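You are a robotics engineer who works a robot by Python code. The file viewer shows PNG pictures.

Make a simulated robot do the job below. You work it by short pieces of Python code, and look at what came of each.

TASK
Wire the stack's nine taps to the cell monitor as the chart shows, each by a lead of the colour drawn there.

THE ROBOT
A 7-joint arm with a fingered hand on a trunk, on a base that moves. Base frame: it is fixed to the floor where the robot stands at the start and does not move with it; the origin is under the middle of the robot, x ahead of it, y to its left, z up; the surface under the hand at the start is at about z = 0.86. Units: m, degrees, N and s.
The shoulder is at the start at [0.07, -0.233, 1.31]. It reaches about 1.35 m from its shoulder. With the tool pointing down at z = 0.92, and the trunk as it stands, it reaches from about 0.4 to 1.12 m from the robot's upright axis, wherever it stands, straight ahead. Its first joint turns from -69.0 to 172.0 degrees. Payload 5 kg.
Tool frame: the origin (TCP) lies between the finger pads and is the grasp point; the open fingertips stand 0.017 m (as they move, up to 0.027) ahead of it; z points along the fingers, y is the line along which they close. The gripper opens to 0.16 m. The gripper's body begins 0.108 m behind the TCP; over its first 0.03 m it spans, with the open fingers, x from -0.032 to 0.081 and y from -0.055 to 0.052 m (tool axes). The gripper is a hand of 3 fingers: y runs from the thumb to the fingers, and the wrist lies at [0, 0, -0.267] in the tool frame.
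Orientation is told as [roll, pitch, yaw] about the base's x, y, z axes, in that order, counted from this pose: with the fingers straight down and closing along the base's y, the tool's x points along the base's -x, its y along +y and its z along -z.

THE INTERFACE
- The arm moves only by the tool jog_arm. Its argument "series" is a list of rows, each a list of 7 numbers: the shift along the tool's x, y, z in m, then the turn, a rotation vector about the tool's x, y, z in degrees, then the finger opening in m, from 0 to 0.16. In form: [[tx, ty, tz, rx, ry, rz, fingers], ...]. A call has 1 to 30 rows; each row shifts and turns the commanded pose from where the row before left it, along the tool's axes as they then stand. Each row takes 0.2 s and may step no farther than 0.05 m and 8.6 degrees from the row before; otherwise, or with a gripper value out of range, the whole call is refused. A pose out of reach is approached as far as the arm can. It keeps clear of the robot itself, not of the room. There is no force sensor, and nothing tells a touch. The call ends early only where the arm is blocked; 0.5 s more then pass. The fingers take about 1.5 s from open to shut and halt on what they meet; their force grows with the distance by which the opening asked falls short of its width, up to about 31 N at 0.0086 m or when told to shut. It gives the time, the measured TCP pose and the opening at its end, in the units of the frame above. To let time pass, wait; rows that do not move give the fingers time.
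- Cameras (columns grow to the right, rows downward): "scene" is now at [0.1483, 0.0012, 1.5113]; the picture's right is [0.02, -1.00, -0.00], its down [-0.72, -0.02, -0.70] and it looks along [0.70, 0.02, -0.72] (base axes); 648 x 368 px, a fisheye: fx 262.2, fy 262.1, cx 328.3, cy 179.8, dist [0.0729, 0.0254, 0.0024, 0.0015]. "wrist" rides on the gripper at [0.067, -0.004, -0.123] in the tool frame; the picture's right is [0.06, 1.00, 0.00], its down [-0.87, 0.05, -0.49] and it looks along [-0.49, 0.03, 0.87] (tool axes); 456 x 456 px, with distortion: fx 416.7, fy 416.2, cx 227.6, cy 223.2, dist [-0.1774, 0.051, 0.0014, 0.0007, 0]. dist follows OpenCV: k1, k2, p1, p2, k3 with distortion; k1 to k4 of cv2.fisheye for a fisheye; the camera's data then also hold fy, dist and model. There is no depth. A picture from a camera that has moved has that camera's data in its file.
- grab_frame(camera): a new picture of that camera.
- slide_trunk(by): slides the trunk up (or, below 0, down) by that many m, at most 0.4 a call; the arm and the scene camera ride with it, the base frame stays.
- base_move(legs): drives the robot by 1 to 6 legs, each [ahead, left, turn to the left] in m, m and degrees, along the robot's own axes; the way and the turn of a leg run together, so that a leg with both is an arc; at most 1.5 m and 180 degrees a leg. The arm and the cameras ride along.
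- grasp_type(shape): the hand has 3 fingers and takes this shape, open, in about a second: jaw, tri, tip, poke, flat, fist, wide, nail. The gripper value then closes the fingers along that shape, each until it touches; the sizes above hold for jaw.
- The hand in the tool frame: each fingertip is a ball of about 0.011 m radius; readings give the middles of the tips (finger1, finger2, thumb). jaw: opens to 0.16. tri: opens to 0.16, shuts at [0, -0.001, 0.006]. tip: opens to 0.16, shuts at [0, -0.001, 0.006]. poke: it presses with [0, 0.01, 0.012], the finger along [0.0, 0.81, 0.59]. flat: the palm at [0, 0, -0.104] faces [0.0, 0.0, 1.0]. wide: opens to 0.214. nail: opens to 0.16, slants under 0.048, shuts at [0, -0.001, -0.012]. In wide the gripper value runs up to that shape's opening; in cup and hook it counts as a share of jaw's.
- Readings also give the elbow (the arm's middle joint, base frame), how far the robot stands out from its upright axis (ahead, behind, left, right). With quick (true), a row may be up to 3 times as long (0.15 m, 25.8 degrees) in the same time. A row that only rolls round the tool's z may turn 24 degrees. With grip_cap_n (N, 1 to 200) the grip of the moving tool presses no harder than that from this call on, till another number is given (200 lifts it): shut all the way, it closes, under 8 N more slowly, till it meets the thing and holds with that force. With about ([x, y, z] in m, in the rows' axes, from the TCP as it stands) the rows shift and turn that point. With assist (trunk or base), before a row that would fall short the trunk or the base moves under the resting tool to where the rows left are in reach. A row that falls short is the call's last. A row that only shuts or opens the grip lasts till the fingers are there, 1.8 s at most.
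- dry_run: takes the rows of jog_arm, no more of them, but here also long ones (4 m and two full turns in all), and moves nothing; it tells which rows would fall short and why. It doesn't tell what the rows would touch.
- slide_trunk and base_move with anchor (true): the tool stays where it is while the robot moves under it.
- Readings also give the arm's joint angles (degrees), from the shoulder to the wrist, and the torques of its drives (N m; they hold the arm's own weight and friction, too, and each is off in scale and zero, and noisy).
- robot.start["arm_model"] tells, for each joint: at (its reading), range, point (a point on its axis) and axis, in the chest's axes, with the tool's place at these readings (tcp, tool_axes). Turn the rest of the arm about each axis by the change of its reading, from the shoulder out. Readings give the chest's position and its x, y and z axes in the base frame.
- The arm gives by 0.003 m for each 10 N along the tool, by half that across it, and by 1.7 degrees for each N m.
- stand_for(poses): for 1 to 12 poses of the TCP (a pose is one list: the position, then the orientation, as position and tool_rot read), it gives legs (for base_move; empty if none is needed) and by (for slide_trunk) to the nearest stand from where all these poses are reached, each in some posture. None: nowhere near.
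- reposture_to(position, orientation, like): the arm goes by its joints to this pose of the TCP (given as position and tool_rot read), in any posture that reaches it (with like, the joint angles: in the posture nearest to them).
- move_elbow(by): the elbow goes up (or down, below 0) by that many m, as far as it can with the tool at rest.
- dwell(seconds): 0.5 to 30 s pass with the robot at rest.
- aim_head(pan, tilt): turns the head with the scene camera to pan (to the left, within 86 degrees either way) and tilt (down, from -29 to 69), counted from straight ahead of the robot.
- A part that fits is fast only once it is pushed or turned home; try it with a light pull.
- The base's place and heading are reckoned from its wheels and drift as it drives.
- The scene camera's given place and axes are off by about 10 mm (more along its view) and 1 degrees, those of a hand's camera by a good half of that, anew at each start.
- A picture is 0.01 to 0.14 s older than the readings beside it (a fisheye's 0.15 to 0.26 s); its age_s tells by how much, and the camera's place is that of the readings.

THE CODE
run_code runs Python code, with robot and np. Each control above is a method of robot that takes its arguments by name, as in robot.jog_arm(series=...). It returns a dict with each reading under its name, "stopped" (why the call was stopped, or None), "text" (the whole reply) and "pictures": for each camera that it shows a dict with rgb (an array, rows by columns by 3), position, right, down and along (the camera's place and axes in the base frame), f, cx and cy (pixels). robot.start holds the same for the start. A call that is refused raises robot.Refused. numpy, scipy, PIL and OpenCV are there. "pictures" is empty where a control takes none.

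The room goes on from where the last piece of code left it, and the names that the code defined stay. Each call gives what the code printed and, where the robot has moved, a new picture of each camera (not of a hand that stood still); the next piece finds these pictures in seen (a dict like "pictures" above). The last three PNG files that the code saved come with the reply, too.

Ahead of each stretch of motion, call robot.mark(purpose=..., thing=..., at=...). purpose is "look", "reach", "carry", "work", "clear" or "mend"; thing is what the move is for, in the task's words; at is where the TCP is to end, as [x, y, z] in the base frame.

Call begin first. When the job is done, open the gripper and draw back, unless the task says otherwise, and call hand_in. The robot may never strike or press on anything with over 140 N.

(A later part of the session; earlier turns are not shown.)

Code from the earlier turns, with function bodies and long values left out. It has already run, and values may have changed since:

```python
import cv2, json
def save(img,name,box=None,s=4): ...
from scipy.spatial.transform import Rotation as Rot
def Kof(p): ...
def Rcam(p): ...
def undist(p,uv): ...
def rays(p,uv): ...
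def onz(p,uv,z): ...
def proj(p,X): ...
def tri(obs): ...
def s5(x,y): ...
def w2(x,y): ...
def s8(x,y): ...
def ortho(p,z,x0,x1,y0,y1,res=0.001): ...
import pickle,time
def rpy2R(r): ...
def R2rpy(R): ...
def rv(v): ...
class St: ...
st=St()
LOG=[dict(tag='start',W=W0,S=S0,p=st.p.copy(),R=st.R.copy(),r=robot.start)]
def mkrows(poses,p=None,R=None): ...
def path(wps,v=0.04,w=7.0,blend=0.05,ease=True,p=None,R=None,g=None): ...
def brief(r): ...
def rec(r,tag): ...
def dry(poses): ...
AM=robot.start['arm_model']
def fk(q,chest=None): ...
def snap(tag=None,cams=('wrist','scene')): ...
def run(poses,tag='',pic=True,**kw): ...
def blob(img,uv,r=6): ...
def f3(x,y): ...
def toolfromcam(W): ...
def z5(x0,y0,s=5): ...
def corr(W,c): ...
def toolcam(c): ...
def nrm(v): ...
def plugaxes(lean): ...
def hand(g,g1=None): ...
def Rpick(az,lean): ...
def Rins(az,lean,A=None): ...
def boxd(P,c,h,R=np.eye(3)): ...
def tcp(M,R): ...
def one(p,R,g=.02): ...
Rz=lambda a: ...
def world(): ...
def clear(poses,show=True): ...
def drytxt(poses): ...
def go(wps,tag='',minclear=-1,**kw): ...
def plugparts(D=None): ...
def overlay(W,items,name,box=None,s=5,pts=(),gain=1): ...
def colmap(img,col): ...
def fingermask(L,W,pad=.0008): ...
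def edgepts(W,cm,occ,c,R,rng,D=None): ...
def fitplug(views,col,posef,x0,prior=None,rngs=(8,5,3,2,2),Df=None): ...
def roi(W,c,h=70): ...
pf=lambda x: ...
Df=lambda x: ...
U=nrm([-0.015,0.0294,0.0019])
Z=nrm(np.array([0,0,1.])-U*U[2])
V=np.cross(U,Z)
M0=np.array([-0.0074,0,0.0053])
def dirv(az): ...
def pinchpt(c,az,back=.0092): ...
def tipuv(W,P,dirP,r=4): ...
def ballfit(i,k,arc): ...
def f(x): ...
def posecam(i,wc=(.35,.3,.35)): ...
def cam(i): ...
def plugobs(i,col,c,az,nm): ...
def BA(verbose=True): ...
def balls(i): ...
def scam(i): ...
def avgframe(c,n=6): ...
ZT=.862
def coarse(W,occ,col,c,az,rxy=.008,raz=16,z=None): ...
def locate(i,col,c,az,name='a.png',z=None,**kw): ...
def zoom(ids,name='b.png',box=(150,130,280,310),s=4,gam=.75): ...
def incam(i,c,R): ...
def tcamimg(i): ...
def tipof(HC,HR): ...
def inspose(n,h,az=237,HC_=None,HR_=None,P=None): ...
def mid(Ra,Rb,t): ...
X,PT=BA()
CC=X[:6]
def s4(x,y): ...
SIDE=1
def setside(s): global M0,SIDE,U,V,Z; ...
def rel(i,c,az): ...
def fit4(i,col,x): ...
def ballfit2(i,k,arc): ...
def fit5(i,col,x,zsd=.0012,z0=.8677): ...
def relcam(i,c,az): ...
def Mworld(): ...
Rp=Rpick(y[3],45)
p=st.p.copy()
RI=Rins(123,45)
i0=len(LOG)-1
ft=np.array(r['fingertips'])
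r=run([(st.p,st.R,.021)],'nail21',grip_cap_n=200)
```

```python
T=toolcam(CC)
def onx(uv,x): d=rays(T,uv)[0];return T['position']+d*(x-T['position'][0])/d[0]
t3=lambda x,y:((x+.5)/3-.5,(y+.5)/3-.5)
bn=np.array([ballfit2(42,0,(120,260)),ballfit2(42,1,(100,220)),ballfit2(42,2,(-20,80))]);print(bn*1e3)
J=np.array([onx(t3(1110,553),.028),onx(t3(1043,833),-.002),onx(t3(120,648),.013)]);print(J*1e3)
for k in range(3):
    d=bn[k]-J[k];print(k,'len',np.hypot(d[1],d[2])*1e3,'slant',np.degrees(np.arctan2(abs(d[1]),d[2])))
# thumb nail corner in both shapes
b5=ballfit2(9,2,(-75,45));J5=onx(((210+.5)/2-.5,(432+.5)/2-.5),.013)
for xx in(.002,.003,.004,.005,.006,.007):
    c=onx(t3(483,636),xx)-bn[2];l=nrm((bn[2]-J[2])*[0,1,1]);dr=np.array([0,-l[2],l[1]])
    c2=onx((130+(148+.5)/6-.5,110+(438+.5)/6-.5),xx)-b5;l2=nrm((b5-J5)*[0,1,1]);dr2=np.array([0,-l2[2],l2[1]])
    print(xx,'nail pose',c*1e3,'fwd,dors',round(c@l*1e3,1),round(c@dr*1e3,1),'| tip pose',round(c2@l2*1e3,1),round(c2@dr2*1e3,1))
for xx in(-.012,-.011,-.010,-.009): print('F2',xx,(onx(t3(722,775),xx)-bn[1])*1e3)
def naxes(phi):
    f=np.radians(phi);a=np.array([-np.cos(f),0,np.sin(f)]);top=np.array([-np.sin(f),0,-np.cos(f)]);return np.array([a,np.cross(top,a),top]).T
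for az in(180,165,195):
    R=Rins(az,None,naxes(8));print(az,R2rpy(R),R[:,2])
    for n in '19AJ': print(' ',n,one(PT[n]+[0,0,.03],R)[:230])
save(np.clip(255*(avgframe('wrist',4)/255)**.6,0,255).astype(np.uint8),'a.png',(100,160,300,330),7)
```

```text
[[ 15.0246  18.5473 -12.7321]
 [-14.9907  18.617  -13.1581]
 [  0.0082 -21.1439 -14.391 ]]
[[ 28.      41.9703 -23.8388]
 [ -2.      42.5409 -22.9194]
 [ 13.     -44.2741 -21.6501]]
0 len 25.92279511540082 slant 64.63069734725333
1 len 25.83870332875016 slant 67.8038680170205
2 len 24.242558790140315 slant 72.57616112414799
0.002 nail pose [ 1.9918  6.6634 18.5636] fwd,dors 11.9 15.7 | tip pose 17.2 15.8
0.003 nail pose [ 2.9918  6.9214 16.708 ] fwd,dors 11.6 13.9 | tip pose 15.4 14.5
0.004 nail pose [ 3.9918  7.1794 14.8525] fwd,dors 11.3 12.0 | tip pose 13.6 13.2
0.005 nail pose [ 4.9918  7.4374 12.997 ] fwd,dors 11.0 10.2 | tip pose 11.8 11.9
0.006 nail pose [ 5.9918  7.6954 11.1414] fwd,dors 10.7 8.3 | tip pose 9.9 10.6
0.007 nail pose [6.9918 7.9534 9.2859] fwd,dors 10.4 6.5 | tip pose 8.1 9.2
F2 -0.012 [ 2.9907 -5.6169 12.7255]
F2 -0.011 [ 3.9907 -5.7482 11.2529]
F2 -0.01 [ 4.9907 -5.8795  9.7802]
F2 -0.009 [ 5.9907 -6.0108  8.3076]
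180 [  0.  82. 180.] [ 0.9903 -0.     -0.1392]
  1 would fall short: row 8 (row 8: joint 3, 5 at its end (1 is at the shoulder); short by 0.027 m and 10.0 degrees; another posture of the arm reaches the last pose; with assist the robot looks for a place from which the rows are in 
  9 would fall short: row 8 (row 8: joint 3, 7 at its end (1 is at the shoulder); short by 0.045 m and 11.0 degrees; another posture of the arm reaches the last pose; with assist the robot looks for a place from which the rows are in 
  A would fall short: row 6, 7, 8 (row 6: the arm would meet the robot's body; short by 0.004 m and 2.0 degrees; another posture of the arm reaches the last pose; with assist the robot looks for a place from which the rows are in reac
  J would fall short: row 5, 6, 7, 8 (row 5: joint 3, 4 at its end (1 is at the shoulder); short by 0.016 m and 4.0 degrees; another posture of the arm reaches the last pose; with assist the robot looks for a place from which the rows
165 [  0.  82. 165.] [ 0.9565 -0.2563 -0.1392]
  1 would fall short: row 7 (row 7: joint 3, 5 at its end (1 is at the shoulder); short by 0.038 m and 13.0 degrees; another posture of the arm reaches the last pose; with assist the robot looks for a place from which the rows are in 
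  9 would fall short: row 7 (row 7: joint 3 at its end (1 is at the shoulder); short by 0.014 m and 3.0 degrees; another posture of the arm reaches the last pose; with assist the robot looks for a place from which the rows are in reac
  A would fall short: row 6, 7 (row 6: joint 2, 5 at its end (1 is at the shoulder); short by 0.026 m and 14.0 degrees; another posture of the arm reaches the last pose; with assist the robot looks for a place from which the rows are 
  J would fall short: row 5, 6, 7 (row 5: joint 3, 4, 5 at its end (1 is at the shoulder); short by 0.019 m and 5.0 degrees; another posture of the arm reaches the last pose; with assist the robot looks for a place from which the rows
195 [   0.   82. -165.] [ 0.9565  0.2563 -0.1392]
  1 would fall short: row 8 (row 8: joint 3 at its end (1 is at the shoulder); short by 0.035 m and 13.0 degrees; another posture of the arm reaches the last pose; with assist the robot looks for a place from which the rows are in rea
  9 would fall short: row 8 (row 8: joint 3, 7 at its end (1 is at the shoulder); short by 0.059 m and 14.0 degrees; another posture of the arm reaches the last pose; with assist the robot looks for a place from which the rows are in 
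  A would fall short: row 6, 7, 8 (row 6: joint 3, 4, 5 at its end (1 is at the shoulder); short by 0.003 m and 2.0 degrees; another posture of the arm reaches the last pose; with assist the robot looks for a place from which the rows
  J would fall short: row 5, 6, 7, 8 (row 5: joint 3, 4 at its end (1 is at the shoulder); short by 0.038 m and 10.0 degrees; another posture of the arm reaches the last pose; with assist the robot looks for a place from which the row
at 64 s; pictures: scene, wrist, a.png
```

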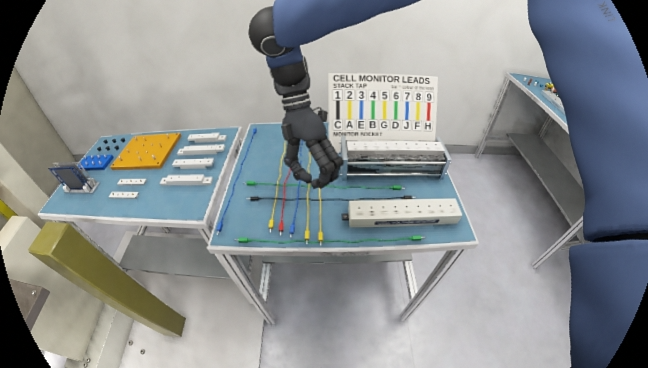

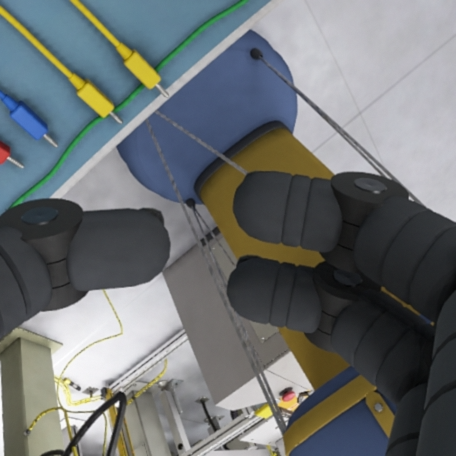

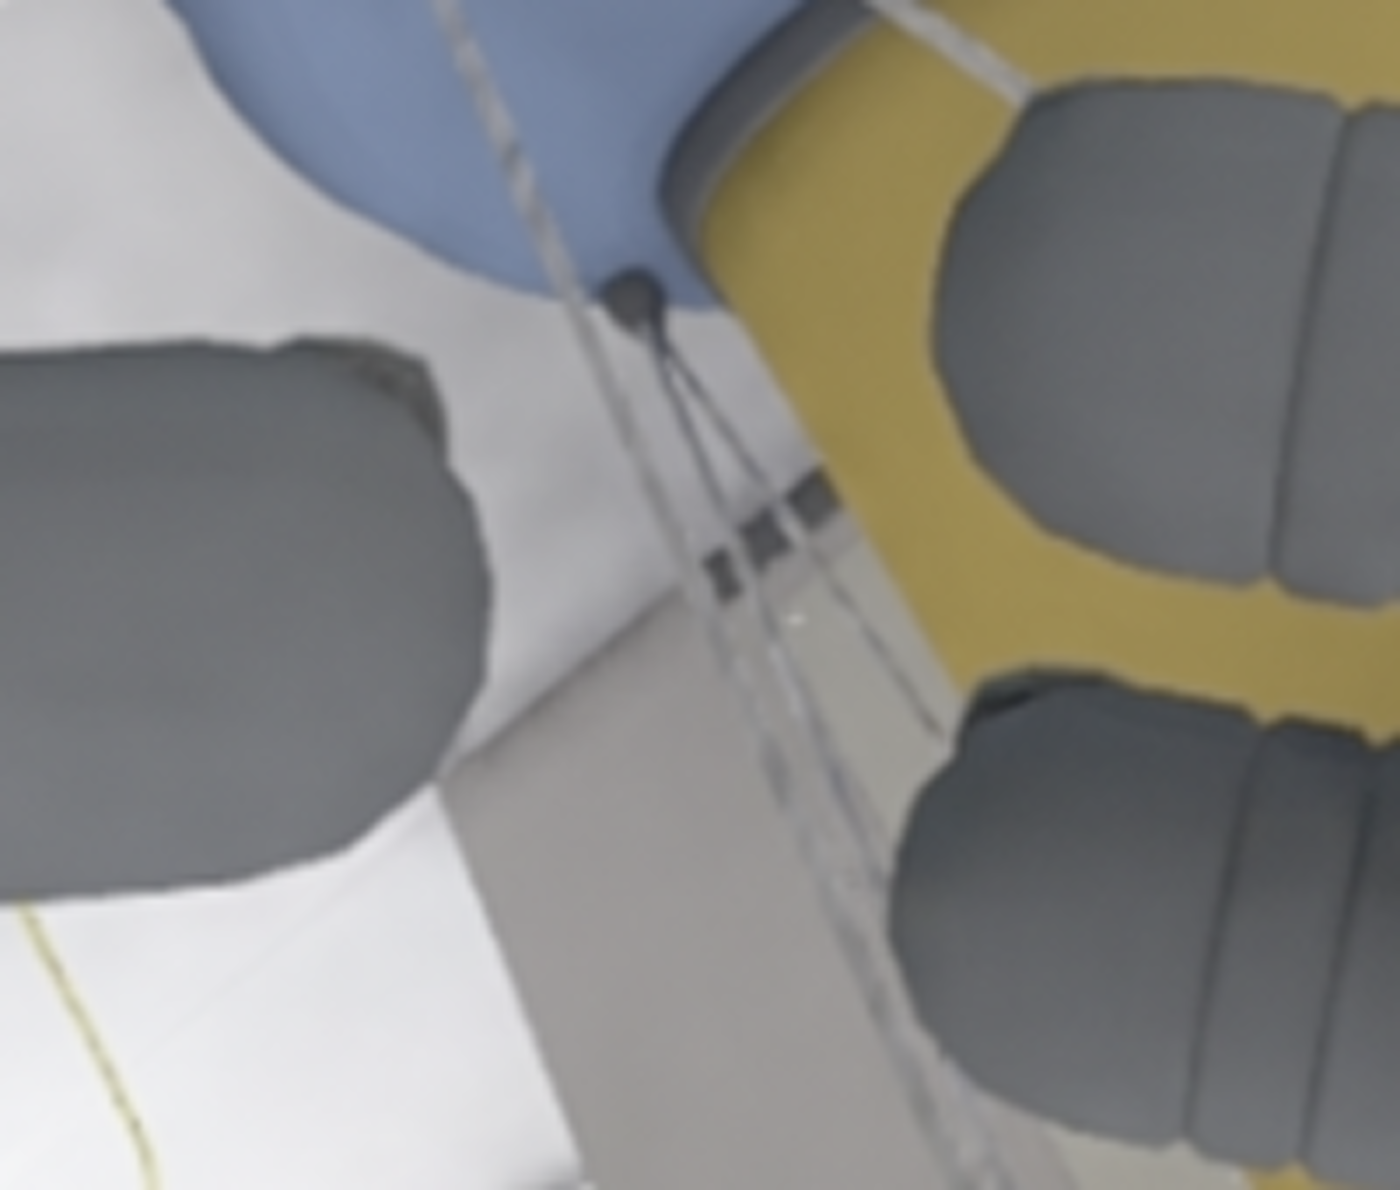

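```python
AX=np.array([nrm(a) for a in AM['axis']]);APt=np.array(AM['point']);Q0=np.array(AM['at']);QR=np.array(AM['range']);TAX=np.array(AM['tool_axes']).T
u_,s_,vt_=np.linalg.svd(TAX);TAX=u_@vt_
def rod(a,t):
    K=np.array([[0,-a[2],a[1]],[a[2],0,-a[0]],[-a[1],a[0],0]]);return np.eye(3)+np.sin(t)*K+(1-np.cos(t))*K@K
def fkj(q,chest):
    R=np.eye(3);t=np.zeros(3);pts=[];axs=[]
    for i in range(7):
        pts.append(R@APt[i]+t);axs.append(R@AX[i]);Ri=rod(AX[i],np.radians(q[i]-Q0[i]));t=R@(APt[i]-Ri@APt[i])+t;R=R@Ri
    p=R@np.array(AM['tcp'])+t;pts=np.array(pts);axs=np.array(axs)
    return p+chest+[.0064,-.001,-.0033],R@TAX,pts+chest,np.r_[np.cross(axs,p-pts).T,axs.T]
CH=np.array([.004,0,1.309])
def ik(p,R,q,chest=CH,it=80,center=.0):
    q=np.array(q,float)
    for k in range(it):
        pp,RR,pts,J=fkj(q,chest);e=np.r_[p-pp,Rot.from_matrix(R@RR.T).as_rotvec()*.3];J=J*np.array([1,1,1,.3,.3,.3])[:,None]
        if np.linalg.norm(e)<3e-4: break
        dq=np.degrees(J.T@np.linalg.solve(J@J.T+1e-4*np.eye(6),e));dq*=min(1,15/np.abs(dq).max())
        q=np.clip(q+dq,QR[:,0],QR[:,1])
    return q,np.linalg.norm(e),pts
rng_=np.random.default_rng(0)
def sols(p,R,chest=CH,n=40):
    o=[]
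    for k in range(n):
        q,e,pts=ik(p,R,rng_.uniform(QR[:,0],QR[:,1]),chest,50)
        if e<1e-3 and pts[3][2]>.8: o.append((min((q-QR[:,0]).min(),(QR[:,1]-q).min()),q,pts[3]))
    return sorted(o,key=lambda a:-a[0])
t0=time.time()
for dx,dz in((0,0),(-.2,0),(-.2,-.2),(-.15,.2)):
    print('base dx',dx,'trunk',dz)
    for nm,p,R in[('A',PT['A']+[0,0,.03],Rins(180,None,naxes(8))),('J',PT['J']+[0,0,.03],Rins(180,None,naxes(8))),('5',PT['5']+[0,0,.03],Rins(180,None,naxes(8))),('pick',np.array([.56,.05,.865]),rpy2R([0,-8,180]))]:
        s=sols(p,R,CH+[dx,0,dz],24)
        seenb=set()
        for m,q,el in s:
            key=(q[5]>0,q[2]>0)
            if key not in seenb: seenb.add(key);print('  ',nm,round(m),q.round(),el.round(2))
print(time.time()-t0)
```

```text
base dx 0 trunk 0
   A 0 [-27. -23. -11. 137.   4. -29.  63.] [-0.13 -0.01  0.83]
   J 9 [ 36.  73. -96. 135.  71. -35. 124.] [ 0.19 -0.76  1.15]
   J 0 [167. 117. 147. 136.  46. -33. 122.] [ 0.04 -0.72  1.04]
   5 23 [ 61.  52. -98. 121.  58. -58. 132.] [ 0.4  -0.65  1.13]
   pick 26 [ 106.   12. -121.  116.  -57.   11.  -79.] [ 0.61 -0.32  1.45]
base dx -0.2 trunk 0
   A 27 [ 22.  26. -56. 117.  57. -45.  95.] [ 0.08 -0.45  0.84]
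   J 27 [  8.  51. -30. 117.  22. -36. 132.] [-0.05 -0.66  0.95]
   J 1 [103. -16. 146. 117.  29. -91. -82.] [ 0.41 -0.1   1.41]
   5 46 [ 35.  31. -40.  97.  17. -43. 126.] [ 0.17 -0.5   0.92]
   5 14 [ 24.  -9.   7.  97.  -2. -39.  80.] [ 0.13 -0.15  0.82]
   pick 1 [  89.   14. -100.   85.  -83.    8. -109.] [ 0.42 -0.33  1.3 ]
base dx -0.2 trunk -0.2
   A 16 [  91.   40. -102.  128.  -37.  -87. -134.] [ 0.32 -0.57  1.11]
   J 9 [ 48.  72. -61. 128.  10. -52. 163.] [ 0.03 -0.76  0.99]
   J 0 [ -48.  133.    7.  127.   44.  -57. -172.] [ 0.18 -0.64  1.34]
   5 13 [ 59.  42. -55. 104.  -4. -57. 159.] [ 0.25 -0.59  0.91]
   5 0 [ -58.  147.   38.  104.   -6.  -54. -133.] [ 0.29 -0.52  1.34]
   pick 14 [ 116.   11. -117.   91.  -70.   34. -102.] [ 0.37 -0.3   1.34]
base dx -0.15 trunk 0.2
   A 8 [  78.   13. -139.  103.  -61. -104.  -70.] [ 0.45 -0.33  1.37]
   A 0 [-12. -23.   4. 106.  -6. -12.  69.] [-0.15 -0.02  0.99]
   J 36 [-10.  13.   4. 105.  -4. -13. 104.] [-0.14 -0.36  0.96]
   J 21 [  44.   56. -104.  102.   63.  -32.  146.] [ 0.15 -0.68  1.26]
   5 45 [ 19.  22. -32.  89.  21. -24. 114.] [ 0.12 -0.42  1.02]
   5 3 [ 16. -20.  23.  89. -15. -22.  69.] [ 0.1  -0.06  1.01]
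   pick 16 [  91.    5. -131.   86.  -51.   12.  -99.] [ 0.48 -0.26  1.5 ]
   pick 8 [  74.   13. -102.   82.  -76.   -5. -112.] [ 0.45 -0.32  1.36]
12.080920934677124
at 64 s; pictures: none, as the robot has not moved
```

```python
def marg(q): return min((q-QR[:,0]).min(),(QR[:,1]-q).min())
def manifold(p,R,q,chest,steps=60):
    q,e,pts=ik(p,R,q,chest)
    if e>1e-3: return []
    out=[(q,pts[3])]
    for sg in(1,-1):
        qq=q.copy();prev=None
        for k in range(steps):
            J=fkj(qq,chest)[3];n=np.linalg.svd(J)[2][-1]
            if prev is None: n=n*sg
            elif n@prev<0: n=-n
            prev=n;q2,e,pts=ik(p,R,qq+n*8,chest,10)
            if e>1e-3 or marg(q2)<=0.01: break
            qq=q2;out.append((qq,pts[3]))
    return out
def best(p,R,seeds,chest):
    o=[]
    for s in seeds:
        o=manifold(p,R,s,chest)
        if o: break
    if not o: return None
    q,el=max(o,key=lambda a:marg(a[0]));return marg(q),q,el
SH=[[91,40,-102,128,-37,-87,-134],[78,13,-139,103,-61,-104,-70],[90,50,-100,110,-10,-80,-150]];SL=[[35,31,-40,97,17,-43,126],[22,26,-56,117,57,-45,95]]
Rh=Rins(180,None,naxes(8))
for dx,dy,dz in((-.2,0,-.2),(-.2,0,0),(-.25,0,-.15),(-.15,0,-.1),(-.2,-.15,-.1),(-.2,-.15,-.3),(-.1,-.15,0)):
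    ch=CH+[dx,dy,dz];o=[]
    for fam in(SH,SL):
        o.append([ (lambda b:round(b[0]) if b else -1)(best(PT[n]+[0,0,.03],Rh,fam,ch)) for n in 'AEJ159'])
    pk=[(lambda b:round(b[0]) if b else -1)(best(np.array(p),rpy2R([0,-8,y]),[[106,12,-121,116,-57,11,100-y]],ch)) for p,y in(([.56,.05,.865],180),([.575,.33,.865],180),([.8,.08,.865],0),([.7,.25,.865],90))]
    print((dx,dy,dz),'high',o[0],'low',o[1],'picks',pk)
```

```text
(-0.2, 0, -0.2) high [17, -1, -1, 31, 22, 14] low [16, 14, 17, 42, 40, 43] picks [22, 5, 18, 14]
(-0.2, 0, 0) high [18, -1, -1, 15, 9, 5] low [27, 25, 27, 48, 47, 48] picks [22, 5, 21, 15]
(-0.25, 0, -0.15) high [21, -1, -1, 27, 20, 13] low [24, 22, 24, 44, 46, 46] picks [20, -1, 15, 9]
(-0.15, 0, -0.1) high [15, 5, -1, 22, 12, 6] low [15, 13, 16, 38, 36, 38] picks [23, 8, 22, 18]
(-0.2, -0.15, -0.1) high [20, 22, -1, 34, 24, 14] low [21, 22, 20, 40, 46, 43] picks [18, -1, 3, -1]
(-0.2, -0.15, -0.3) high [14, 16, 12, 37, 39, 29] low [4, 16, 12, 38, 42, 41] picks [18, -1, -1, -1]
(-0.1, -0.15, 0) high [8, 11, 10, 26, 10, 0] low [24, 18, 16, 29, 38, 35] picks [20, -1, 14, 5]
at 64 s; pictures: none, as the robot has not moved
```

```python
def handn(yF1,yF2,yT,zb=-.013):
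    S=[]
    def chain(pts,rad,name):
        for (a,b),r in zip(zip(pts[:-1],pts[1:]),rad):
            for t in np.linspace(0,1,8): S.append((*(np.array(a)*(1-t)+np.array(b)*t),r,name))
    for x,y,nm in((.015,yF1,1),(-.015,yF2,2)):
        chain([(x,y,zb),(x,y+.024,zb-.010),(x,y*.7+.047,-.055),(x,.04,-.105)],[.0104,.012,.013],nm)
    chain([(0,yT,zb-.0013),(0,yT-.0232,zb-.0086),(0,yT*.7-.042,-.058),(0,-.04,-.105)],[.0117,.012,.013],3)
    chain([(0,-.022,-.14),(0,.022,-.14)],[.036],4);chain([(0,0,-.17),(0,0,-.30)],[.045],5);chain([(.067,0,-.123),(.06,0,-.135)],[.016],6)
    return np.array(S)
def render(H,c,R,extra=()):
    T=toolcam(CC);uu,vv=np.meshgrid(np.arange(110,330),np.arange(90,330));d=rays(T,np.c_[uu.ravel(),vv.ravel()]);o=T['position']
    zb=np.full(len(d),9.);im=np.full((len(d),3),200.)
    def sph(C,r,col):
        v=C-o;b=d@v;q=b*b-v@v+r*r;m=q>0;t=np.where(m,b-np.sqrt(np.abs(q)),9);m&=t<zb
        n=(o+d[m]*t[m,None]-C)/r;zb[m]=t[m];im[m]=np.array(col)*(.4+.6*np.abs((n*d[m]).sum(1)))[:,None]
    for h in H:
        if h[4]<4: sph(h[:3],h[3],(90,90,90))
    for s in np.arange(.013,.0275,.0007): sph(c+R[:,0]*s,.0018,(255,255,255))
    for s in np.arange(.013,.021,.0007): sph(c-R[:,0]*s,.0042-(s-.013)*.14,(200,160,0))
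    for P,r,col in extra: sph(P,r,col)
    dl=d@R;ol=(o-c)@R;h=np.array([.013,.0055,.0055]);t1=(-h-ol)/dl;t2=(h-ol)/dl;tn=np.minimum(t1,t2);t=tn.max(1);m=(t<np.maximum(t1,t2).min(1))&(t<zb)
    im[m]=np.array([[170,140,0],[210,180,30],[250,220,40]])[tn.argmax(1)[m]]
    return im.reshape(uu.shape+(3,)).astype(np.uint8)
rowsim=[]
for s in(1,-1):
    setside(s);r_=[]
    for lean in(30,37,45):
        A_=plugaxes(lean);N=np.array([s*.0079,0,-.002]);c=N+A_[:,0]*.007-A_[:,2]*.002
        H=handn(.011,.007,-.012) if s==1 else handn(.007,.011,-.012)
        r_.append(render(H,c,A_,[(c+A_[:,0]*.039,.0025,(255,0,0))]))
    rowsim.append(np.concatenate(r_,1))
setside(1)
save(np.concatenate(rowsim,0),'a.png',None,2)
```

```text
at 64 s; pictures: a.png
```

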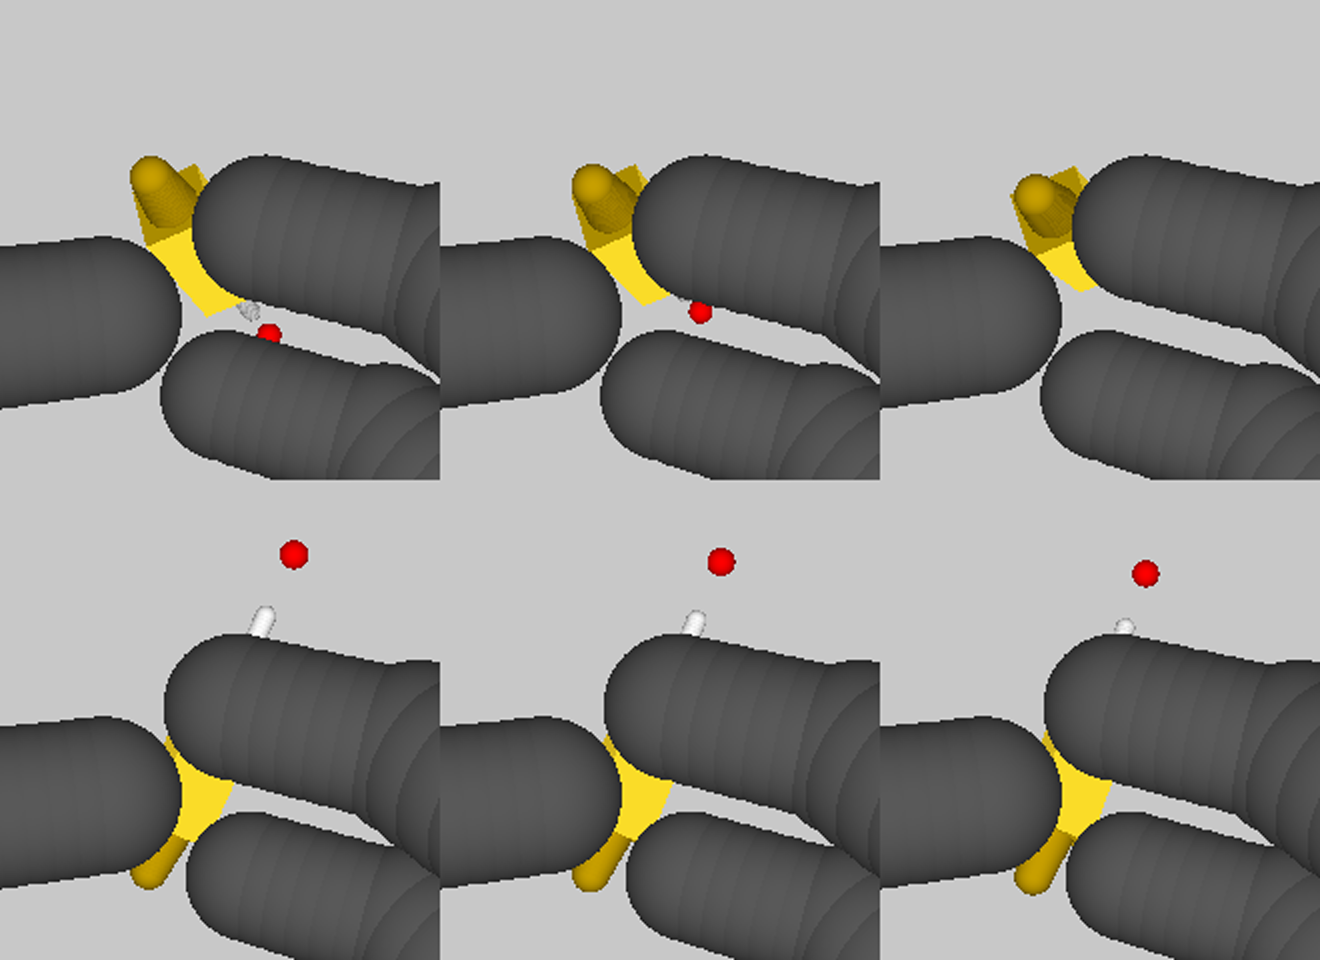

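```python
def hand(g,g1=None):
    y=g/2+.0085; return handn(y,y,-y-.002)
def setside(s):
    global U,V,Z,M0,SIDE
    SIDE=s;U=nrm([s*0.44,0.897,0.0]);Z=np.array([0,0,1.]);V=np.cross(U,Z)*(-s);M0=np.array([s*0.0076,-.001,-0.0137])
def fingermask(L,W,pad=.0008):
    T=toolcam(CC);mask=np.zeros((456,456),np.uint8);ft=np.array(L['r']['fingertips']);nail=ft[2][2]<-.008
    J=(([0,.024,-.010],[0,.041,-.042]),)*2+(([0,-.0232,-.0073],[0,-.036,-.044]),) if nail else (([0,.0205,-.019],[0,.029,-.056]),)*2+(([0,-.015,-.022],[0,-.027,-.06]),)
    for k,(dj,dm) in enumerate(J):
        a=ft[k];b=a+dj;c=a+dm;r0=(.0104,.0104,.0117)[k];l=nrm(a-b);dr=np.array([0,l[2],-l[1]])*(1 if k<2 else -1)
        for P,r in [(a+(b-a)*t,r0+.0006*t) for t in np.linspace(0,1,6)]+[(b+(c-b)*t,.0125) for t in np.linspace(0,1,6)]+[(b+[x,0,0],.0115) for x in(-.005,.005)]+[(a+l*r0*.75+dr*r0*.8+[x,0,0],.0022) for x in(-.003,.003)]:
            v=P-T['position'];e1=nrm(np.cross(v,[0,1,0]));e2=nrm(np.cross(v,e1));t=np.linspace(0,6.283,24)
            uv=proj(T,P+(r+pad)*(np.outer(np.cos(t),e1)+np.outer(np.sin(t),e2)))
            cv2.fillConvexPoly(mask,np.round(np.clip(uv,-300,800)).astype(np.int32),1)
    return mask>0
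setside(-1)
c=onz(cam(42),t3(428,207),.870)[0];print(c)
x=locate(42,'yellow',c,183,'a.png',z=.870)
az=x[2];Rp=Rpick(az,43);M=np.array([x[0],x[1],.880])-.013*dirv(az)
robot.mark(purpose="mend",thing="the yellow lead's near plug, slipped out of the pinch",at=list(tcp(M,Rp)))
r=go([(tcp(M+[.005,0,.022],Rp),Rp,.021)],'y3preW',w=9 if False else 8)
i=len(LOG)-1;print(r['fingertips'])
def pose6(y): return y[:3],Rz(y[3])@rv([0,-y[4],0])@rv([y[5],0,0])
x=locate(i,'yellow',x,az,'b.png',z=.870)
y,n,e=fitplug([(cam(i),fingermask(LOG[i],None,.001)),(cam(42),None)],'yellow',pose6,[x[0],x[1],.870,x[2],8,0],prior=lambda y:[(y[2]-.870)/.001,(y[4]-9)/4,y[5]/5],rngs=(3,2,2));print(y,n,e)
overlay(cam(i),[pose6(y)],'b.png',roi(cam(i),y[:3],90),5)
```

```text
[0.5523 0.0256 0.87  ]
plug [  0.5519   0.0263 184.3402] n [51] rms 0.72 score 0.99 free z [  0.5603   0.0256   0.8886 183.899 ]
rows 15 clear: {'mon': (np.float64(22.5), 14, 3), 'knob': (np.float64(7.0), 14, 3), 'table': (np.float64(25.5), 14, 3)}
t 67.8 pos [0.5554, 0.0262, 0.8979] rot [22.3, 37.5, 37.9] open 0.0206 stop None q [99.7, 11.2, -118.9, 96.1, -72.2, 48.2, 49.0]
  idx 43 err mm [-0.0194  2.506   0.9657] deg [ 0.1412 -0.2147 -0.2739]
[[0.0156, 0.0215, -0.0119], [-0.0155, 0.0215, -0.0114], [0.0005, -0.0221, -0.014]]
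plug [  0.5529   0.0256 183.7184] n [76] rms 0.7 score 0.89 free z [  0.5549   0.0245   0.8759 183.0282]
[  0.5513   0.0262   0.8661 185.0593   9.304    7.6625] [77, 53] 0.6573457097394375
at 68 s; pictures: scene, wrist, a.png, b.png
```

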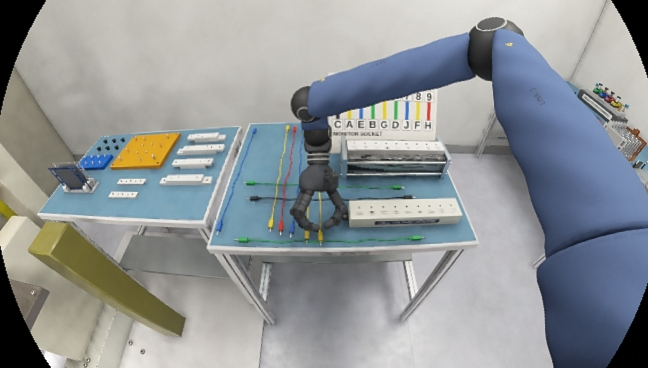

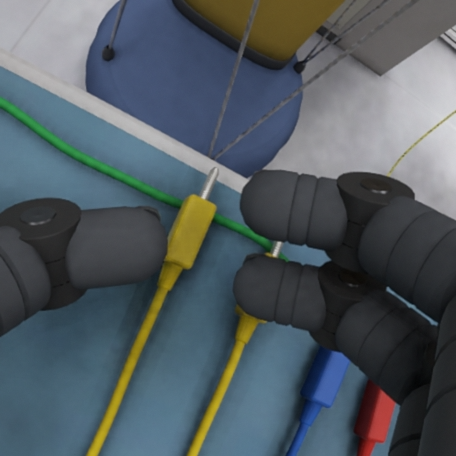

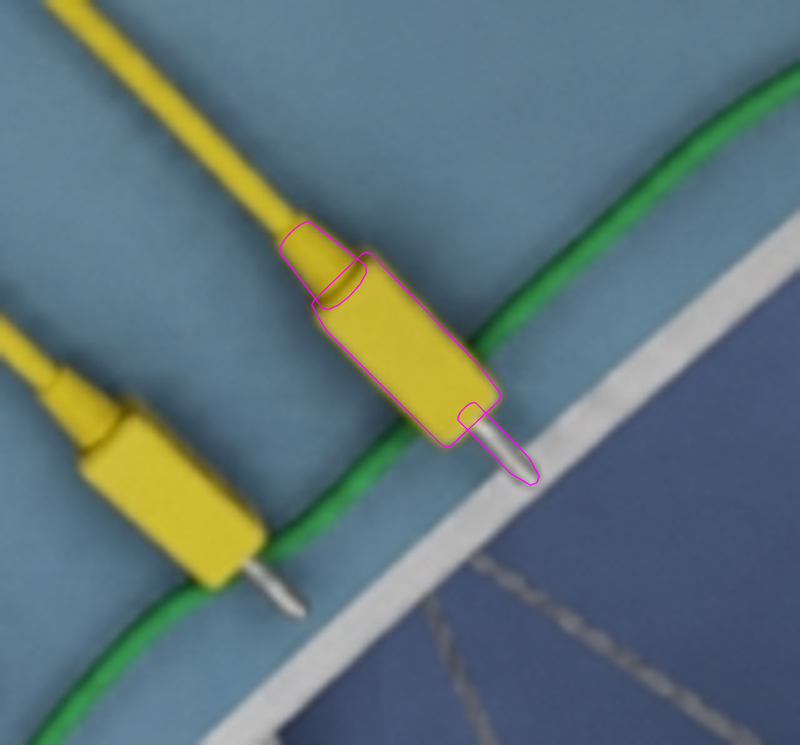

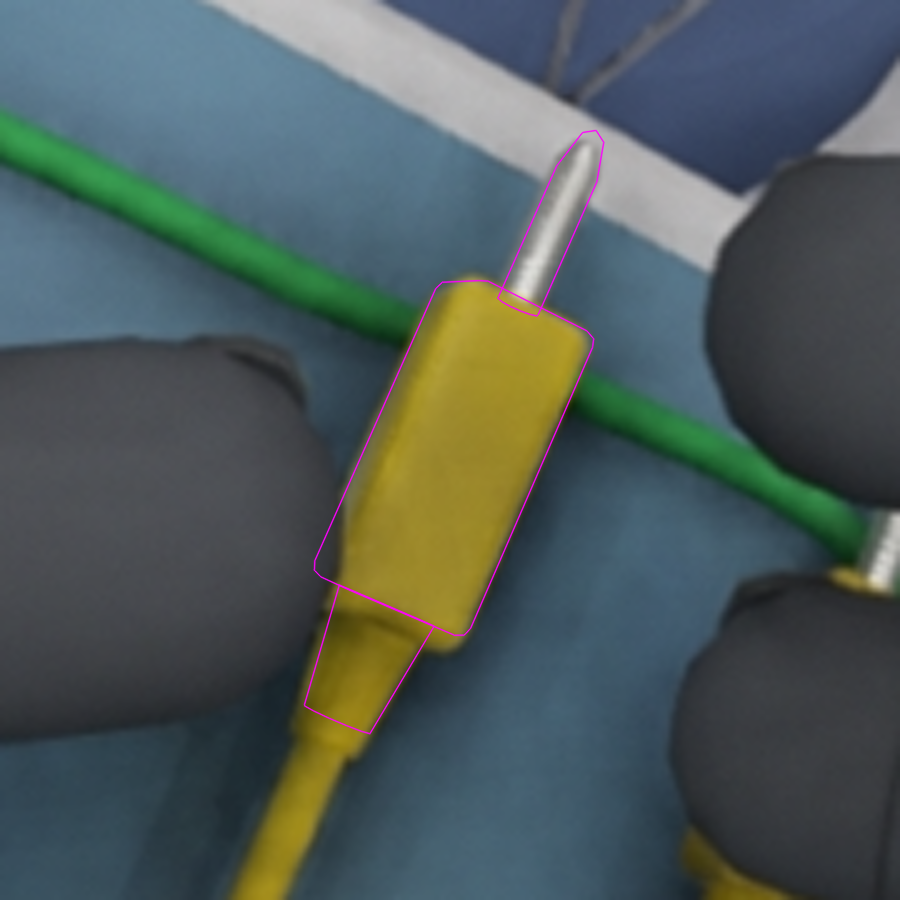

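```python
print(onz(cam(28),[(375,56),(436,40)],ZT),onz(cam(28),[(417,27)],ZT+.008))
_world=world
def world():
    Wd=_world();Wd['knob']=(np.array([.622,-.044,.866]),np.array([.014,.012,.005]),Rz(2.9));return Wd
i=43
for z0 in(.870,.873):
    y,n,e=fitplug([(cam(i),fingermask(LOG[i],None,.001))],'yellow',pose6,[x[0],x[1],z0,x[2],4,0],prior=lambda y:[(y[2]-z0)/.001,(y[4]-5)/6,y[5]/4],rngs=(5,3,2,2));print(y,n,e)
overlay(cam(i),[pose6(y)],'b.png',roi(cam(i),y[:3],90),5)
def arcs(i):
    return ((120,260),(100,215),(-20,80)) if LOG[i]['r']['fingertips'][2][2]<-.008 else ((115,255),(120,235),(-80,45))
def ballsT(i): return np.array([ballfit2(i,k,a) for k,a in enumerate(arcs(i))])
def relp(i,pz):
    cc,R=incam(i,*pz);return (ballsT(i)-cc)@R*1e3
print(ballsT(i)*1e3,relp(i,pose6(y)))
```

```text
[[ 0.6192 -0.034   0.862 ]
 [ 0.6173 -0.0558  0.862 ]] [[ 0.6388 -0.0379  0.87  ]]
[  0.5534   0.0252   0.8716 184.1265   4.8054   3.2203] [79] 0.4162526805805199
[  0.554    0.025    0.8733 184.0338   4.7011   2.0078] [80] 0.37074122069473636
[[ 15.0072  20.6133 -11.6636]
 [-15.0098  20.5801 -11.8847]
 [  0.0029 -21.8681 -14.3631]] [[ 10.9525  -9.6366  47.6418]
 [-10.3955 -23.4357  31.6755]
 [-16.063   21.2055  28.7735]]
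at 68 s; pictures: b.png
```

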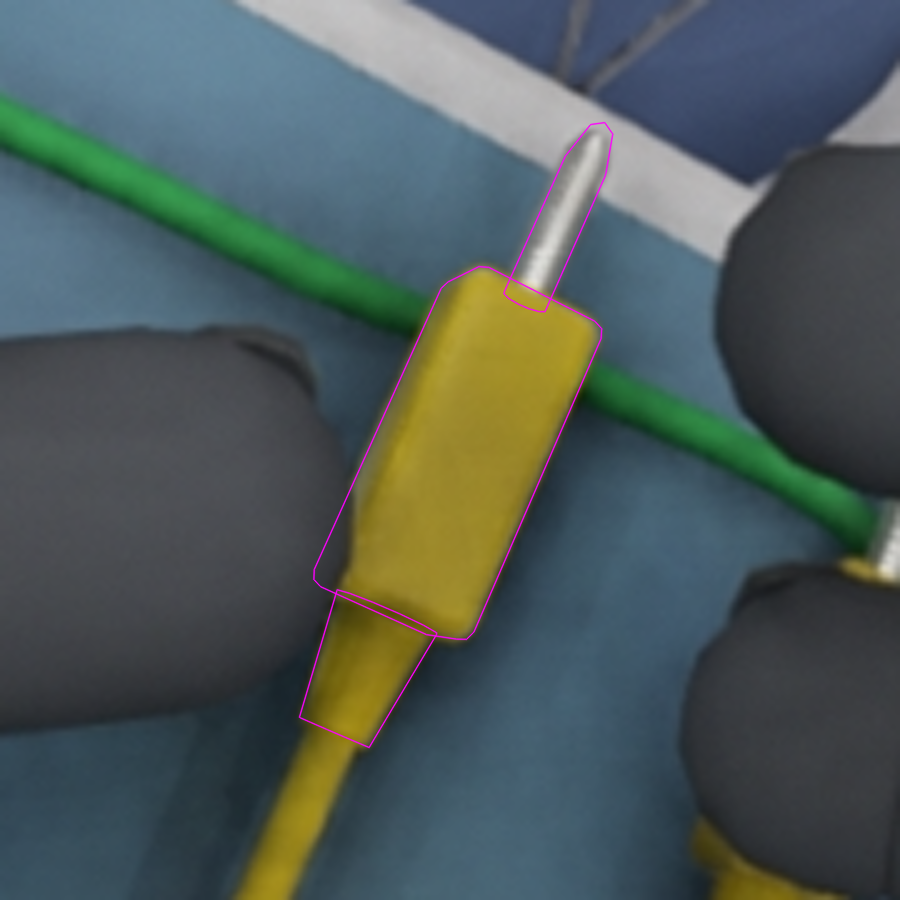

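```python
y=np.array([.5534,.0252,.8716,184.1,4.8,0]);pz=pose6(y)
rl=relp(43,pz);now=(rl[1]+rl[2])/2;want=np.array([-12,0,10.5]);d=pz[1]@(want-now)/1e3;print(now,d)
M=Mworld()+d;Rp=Rpick(184.1,43)
r=go([(tcp(M+[0,0,.008],Rp),Rp,.013),(tcp(M,Rp),Rp,.013)],'y3downW',v=.008,blend=0)
i0=len(LOG)-1
y,n,e=fitplug([(cam(i0),fingermask(LOG[i0],None,.001))],'yellow',pose6,y,prior=lambda y:[(y[2]-.8716)/.0005,(y[4]-5)/2,y[5]/2],rngs=(5,3,2,2));print(y,n,e,relp(i0,pose6(y)),r['joint torques'])
r=run([(st.p,Rp,0.)]*4,'y3closeW',grip_cap_n=5);print(r['fingertips'])
zoom([i0,i0+1],box=(150,120,290,320),s=5)
```

```text
[-13.6384  -1.8736  31.9719] [-0.0033 -0.0021 -0.0213]
rows 4 clear: {'mon': (np.float64(19.4), 2, 3), 'knob': (np.float64(14.9), 3, 3), 'table': (np.float64(5.4), 3, 3)}
t 69.1 pos [0.5542, 0.0229, 0.8773] rot [22.4, 37.5, 38.1] open 0.0124 stop None q [98.4, 10.9, -120.3, 95.5, -70.9, 47.2, 48.8]
  idx 44 err mm [2.0821 1.2594 1.6252] deg [ 0.2035 -0.166   0.1052]
[  0.554    0.0258   0.8719 184.1313   4.4486   2.5678] [75] 0.30686310556703694 [[  9.6652  -3.1467  26.7265]
 [-11.8166 -17.1256  11.0886]
 [-13.4684  18.6706  10.0708]] [55.23, 5.07, 9.35, -2.23, 0.67, 0.77, 0.27]
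t 70.9 pos [0.5527, 0.0227, 0.8778] rot [22.4, 37.4, 38.1] open 0.0018 stop None q [98.5, 10.9, -120.2, 95.5, -70.9, 47.2, 48.8]
  idx 45 err mm [0.5821 1.0594 2.1252] deg [ 0.2651 -0.2447  0.1053]
[[0.0148, 0.0079, -0.0132], [-0.0149, 0.0132, -0.011], [0.0003, -0.0137, -0.0141]]
at 71 s; pictures: scene, wrist, b.png
```

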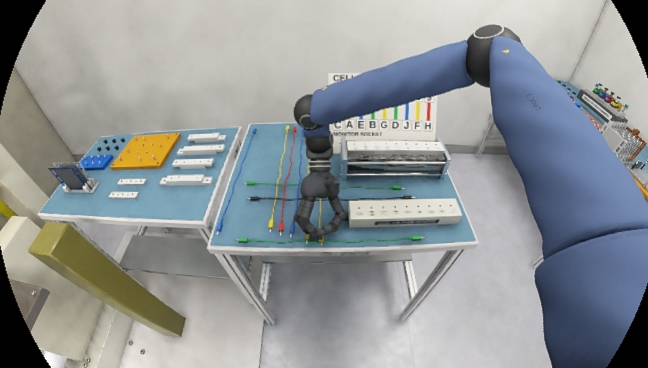

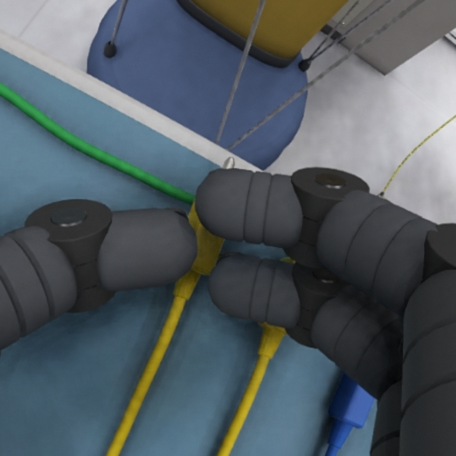

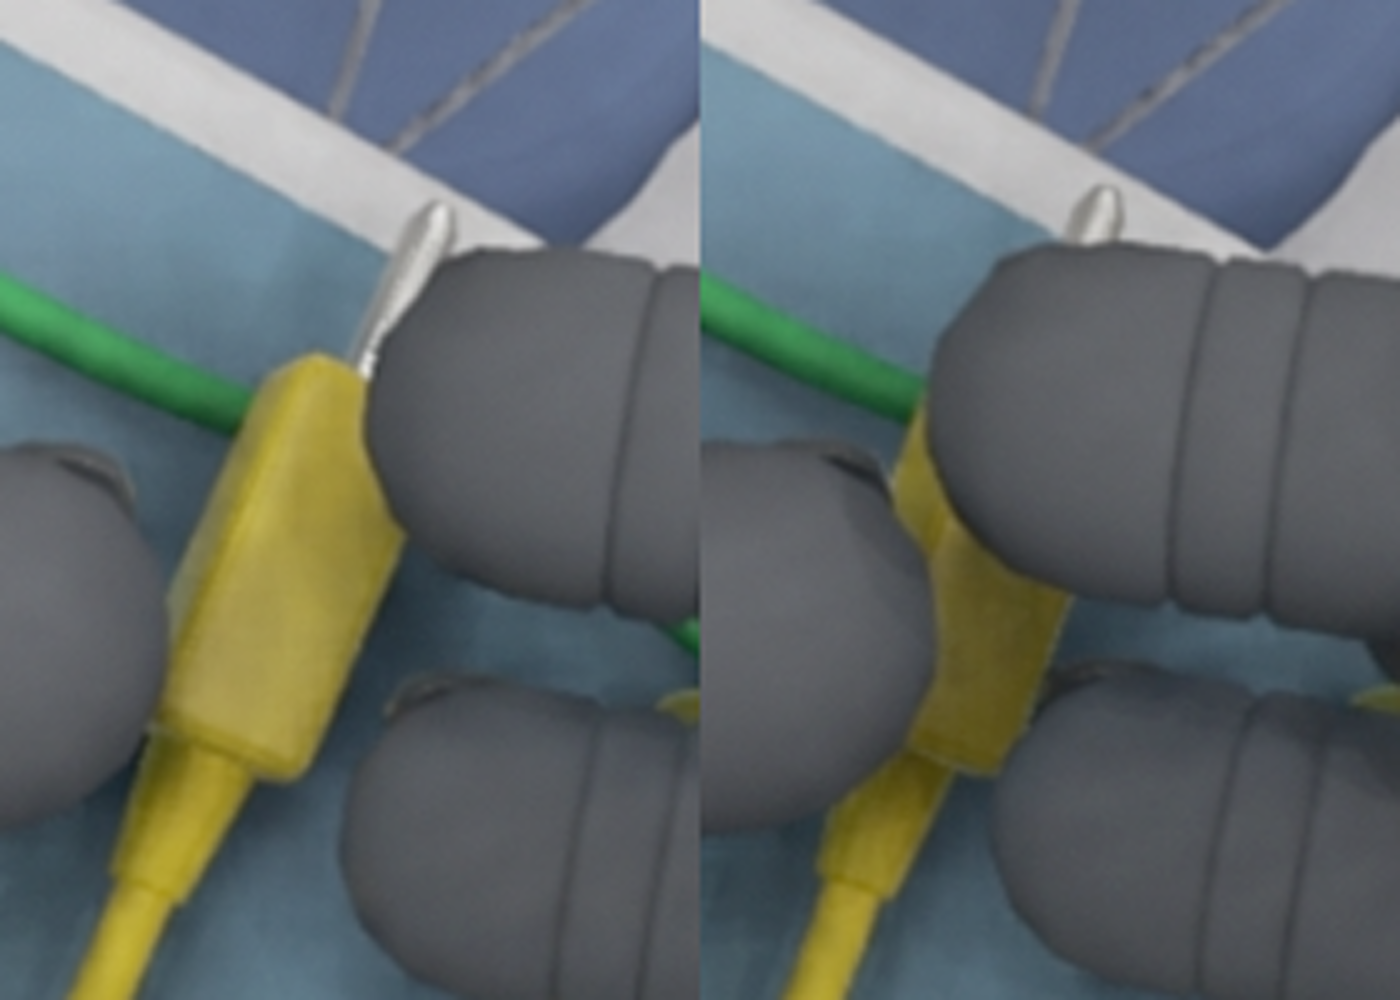

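```python
robot.mark(purpose="carry",thing="the yellow lead's near plug",at=list(PT['5']+[0,0,.03]))
p=st.p.copy();i0=len(LOG)-1
r=run([(p+[0,0,z],Rp,0.) for z in(.003,.009,.016)],'y3liftW');print(r['fingertips'])
r=run([(p+[0,0,z],Rp,0.) for z in(.02,.024,.028,.03)],'y3liftW2',grip_cap_n=14);print(r['fingertips'])
zoom([i0,i0+1,i0+2],box=(160,130,270,320),s=5)
```

```text
t 72.1 pos [0.5523, 0.0225, 0.8925] rot [22.4, 37.4, 38.1] open 0.0 stop None q [99.4, 11.3, -119.5, 96.4, -71.5, 47.8, 49.1]
  idx 46 err mm [0.1821 0.8594 0.8252] deg [ 0.2651 -0.2447  0.1053]
[[0.0151, 0.0062, -0.0131], [-0.0153, 0.0074, -0.0129], [-0.0004, -0.0091, -0.0141]]
t 73.2 pos [0.5515, 0.0235, 0.9055] rot [22.4, 37.4, 38.1] open 0.0 stop None q [100.2, 11.6, -118.8, 96.9, -72.1, 48.4, 49.3]
  idx 47 err mm [-0.6179  1.8594 -0.1748] deg [ 0.2651 -0.2447  0.1053]
[[0.0151, 0.0041, -0.0129], [-0.0145, 0.0048, -0.0124], [0.0001, -0.0071, -0.0156]]
at 74 s; pictures: scene, wrist, b.png
```

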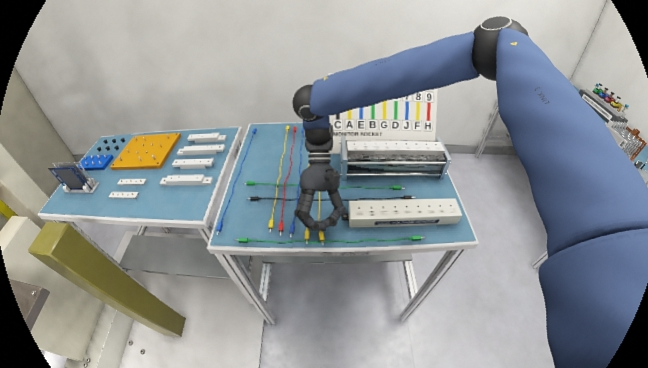

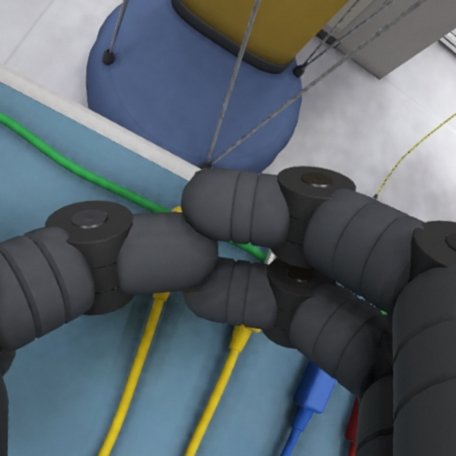

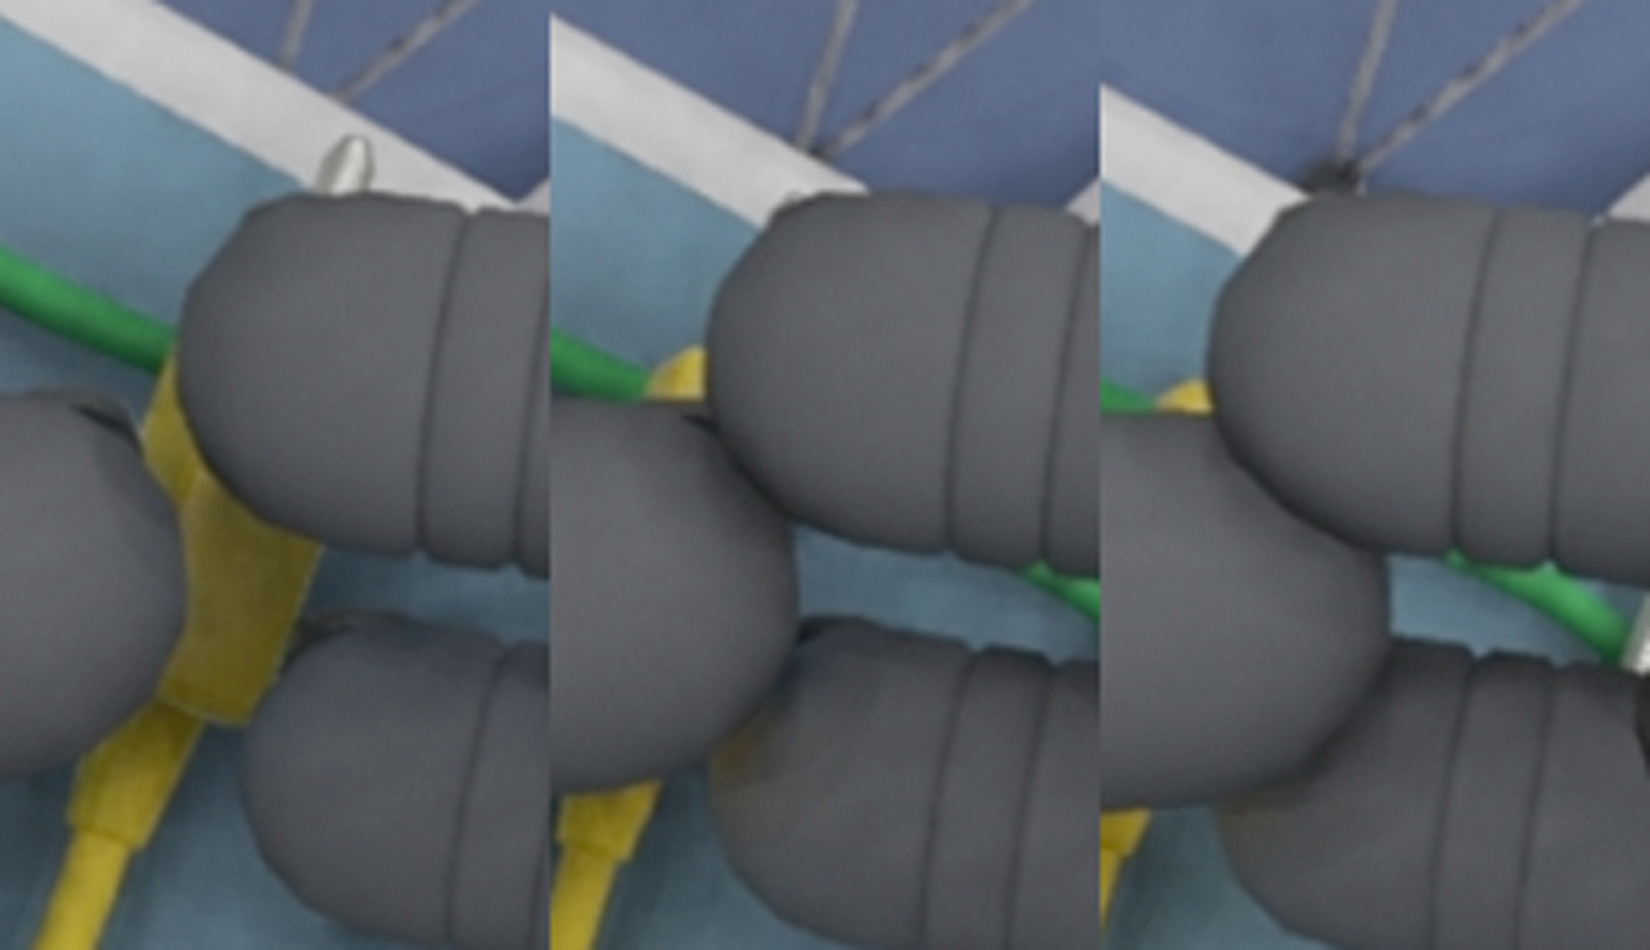

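```python
import inspect
print(st.p, R2rpy(st.R), st.g)
```

```text
[0.5521 0.0216 0.9057] [22.3267 37.7561 37.95  ] 0.0
at 74 s; pictures: none, as the robot has not moved
```

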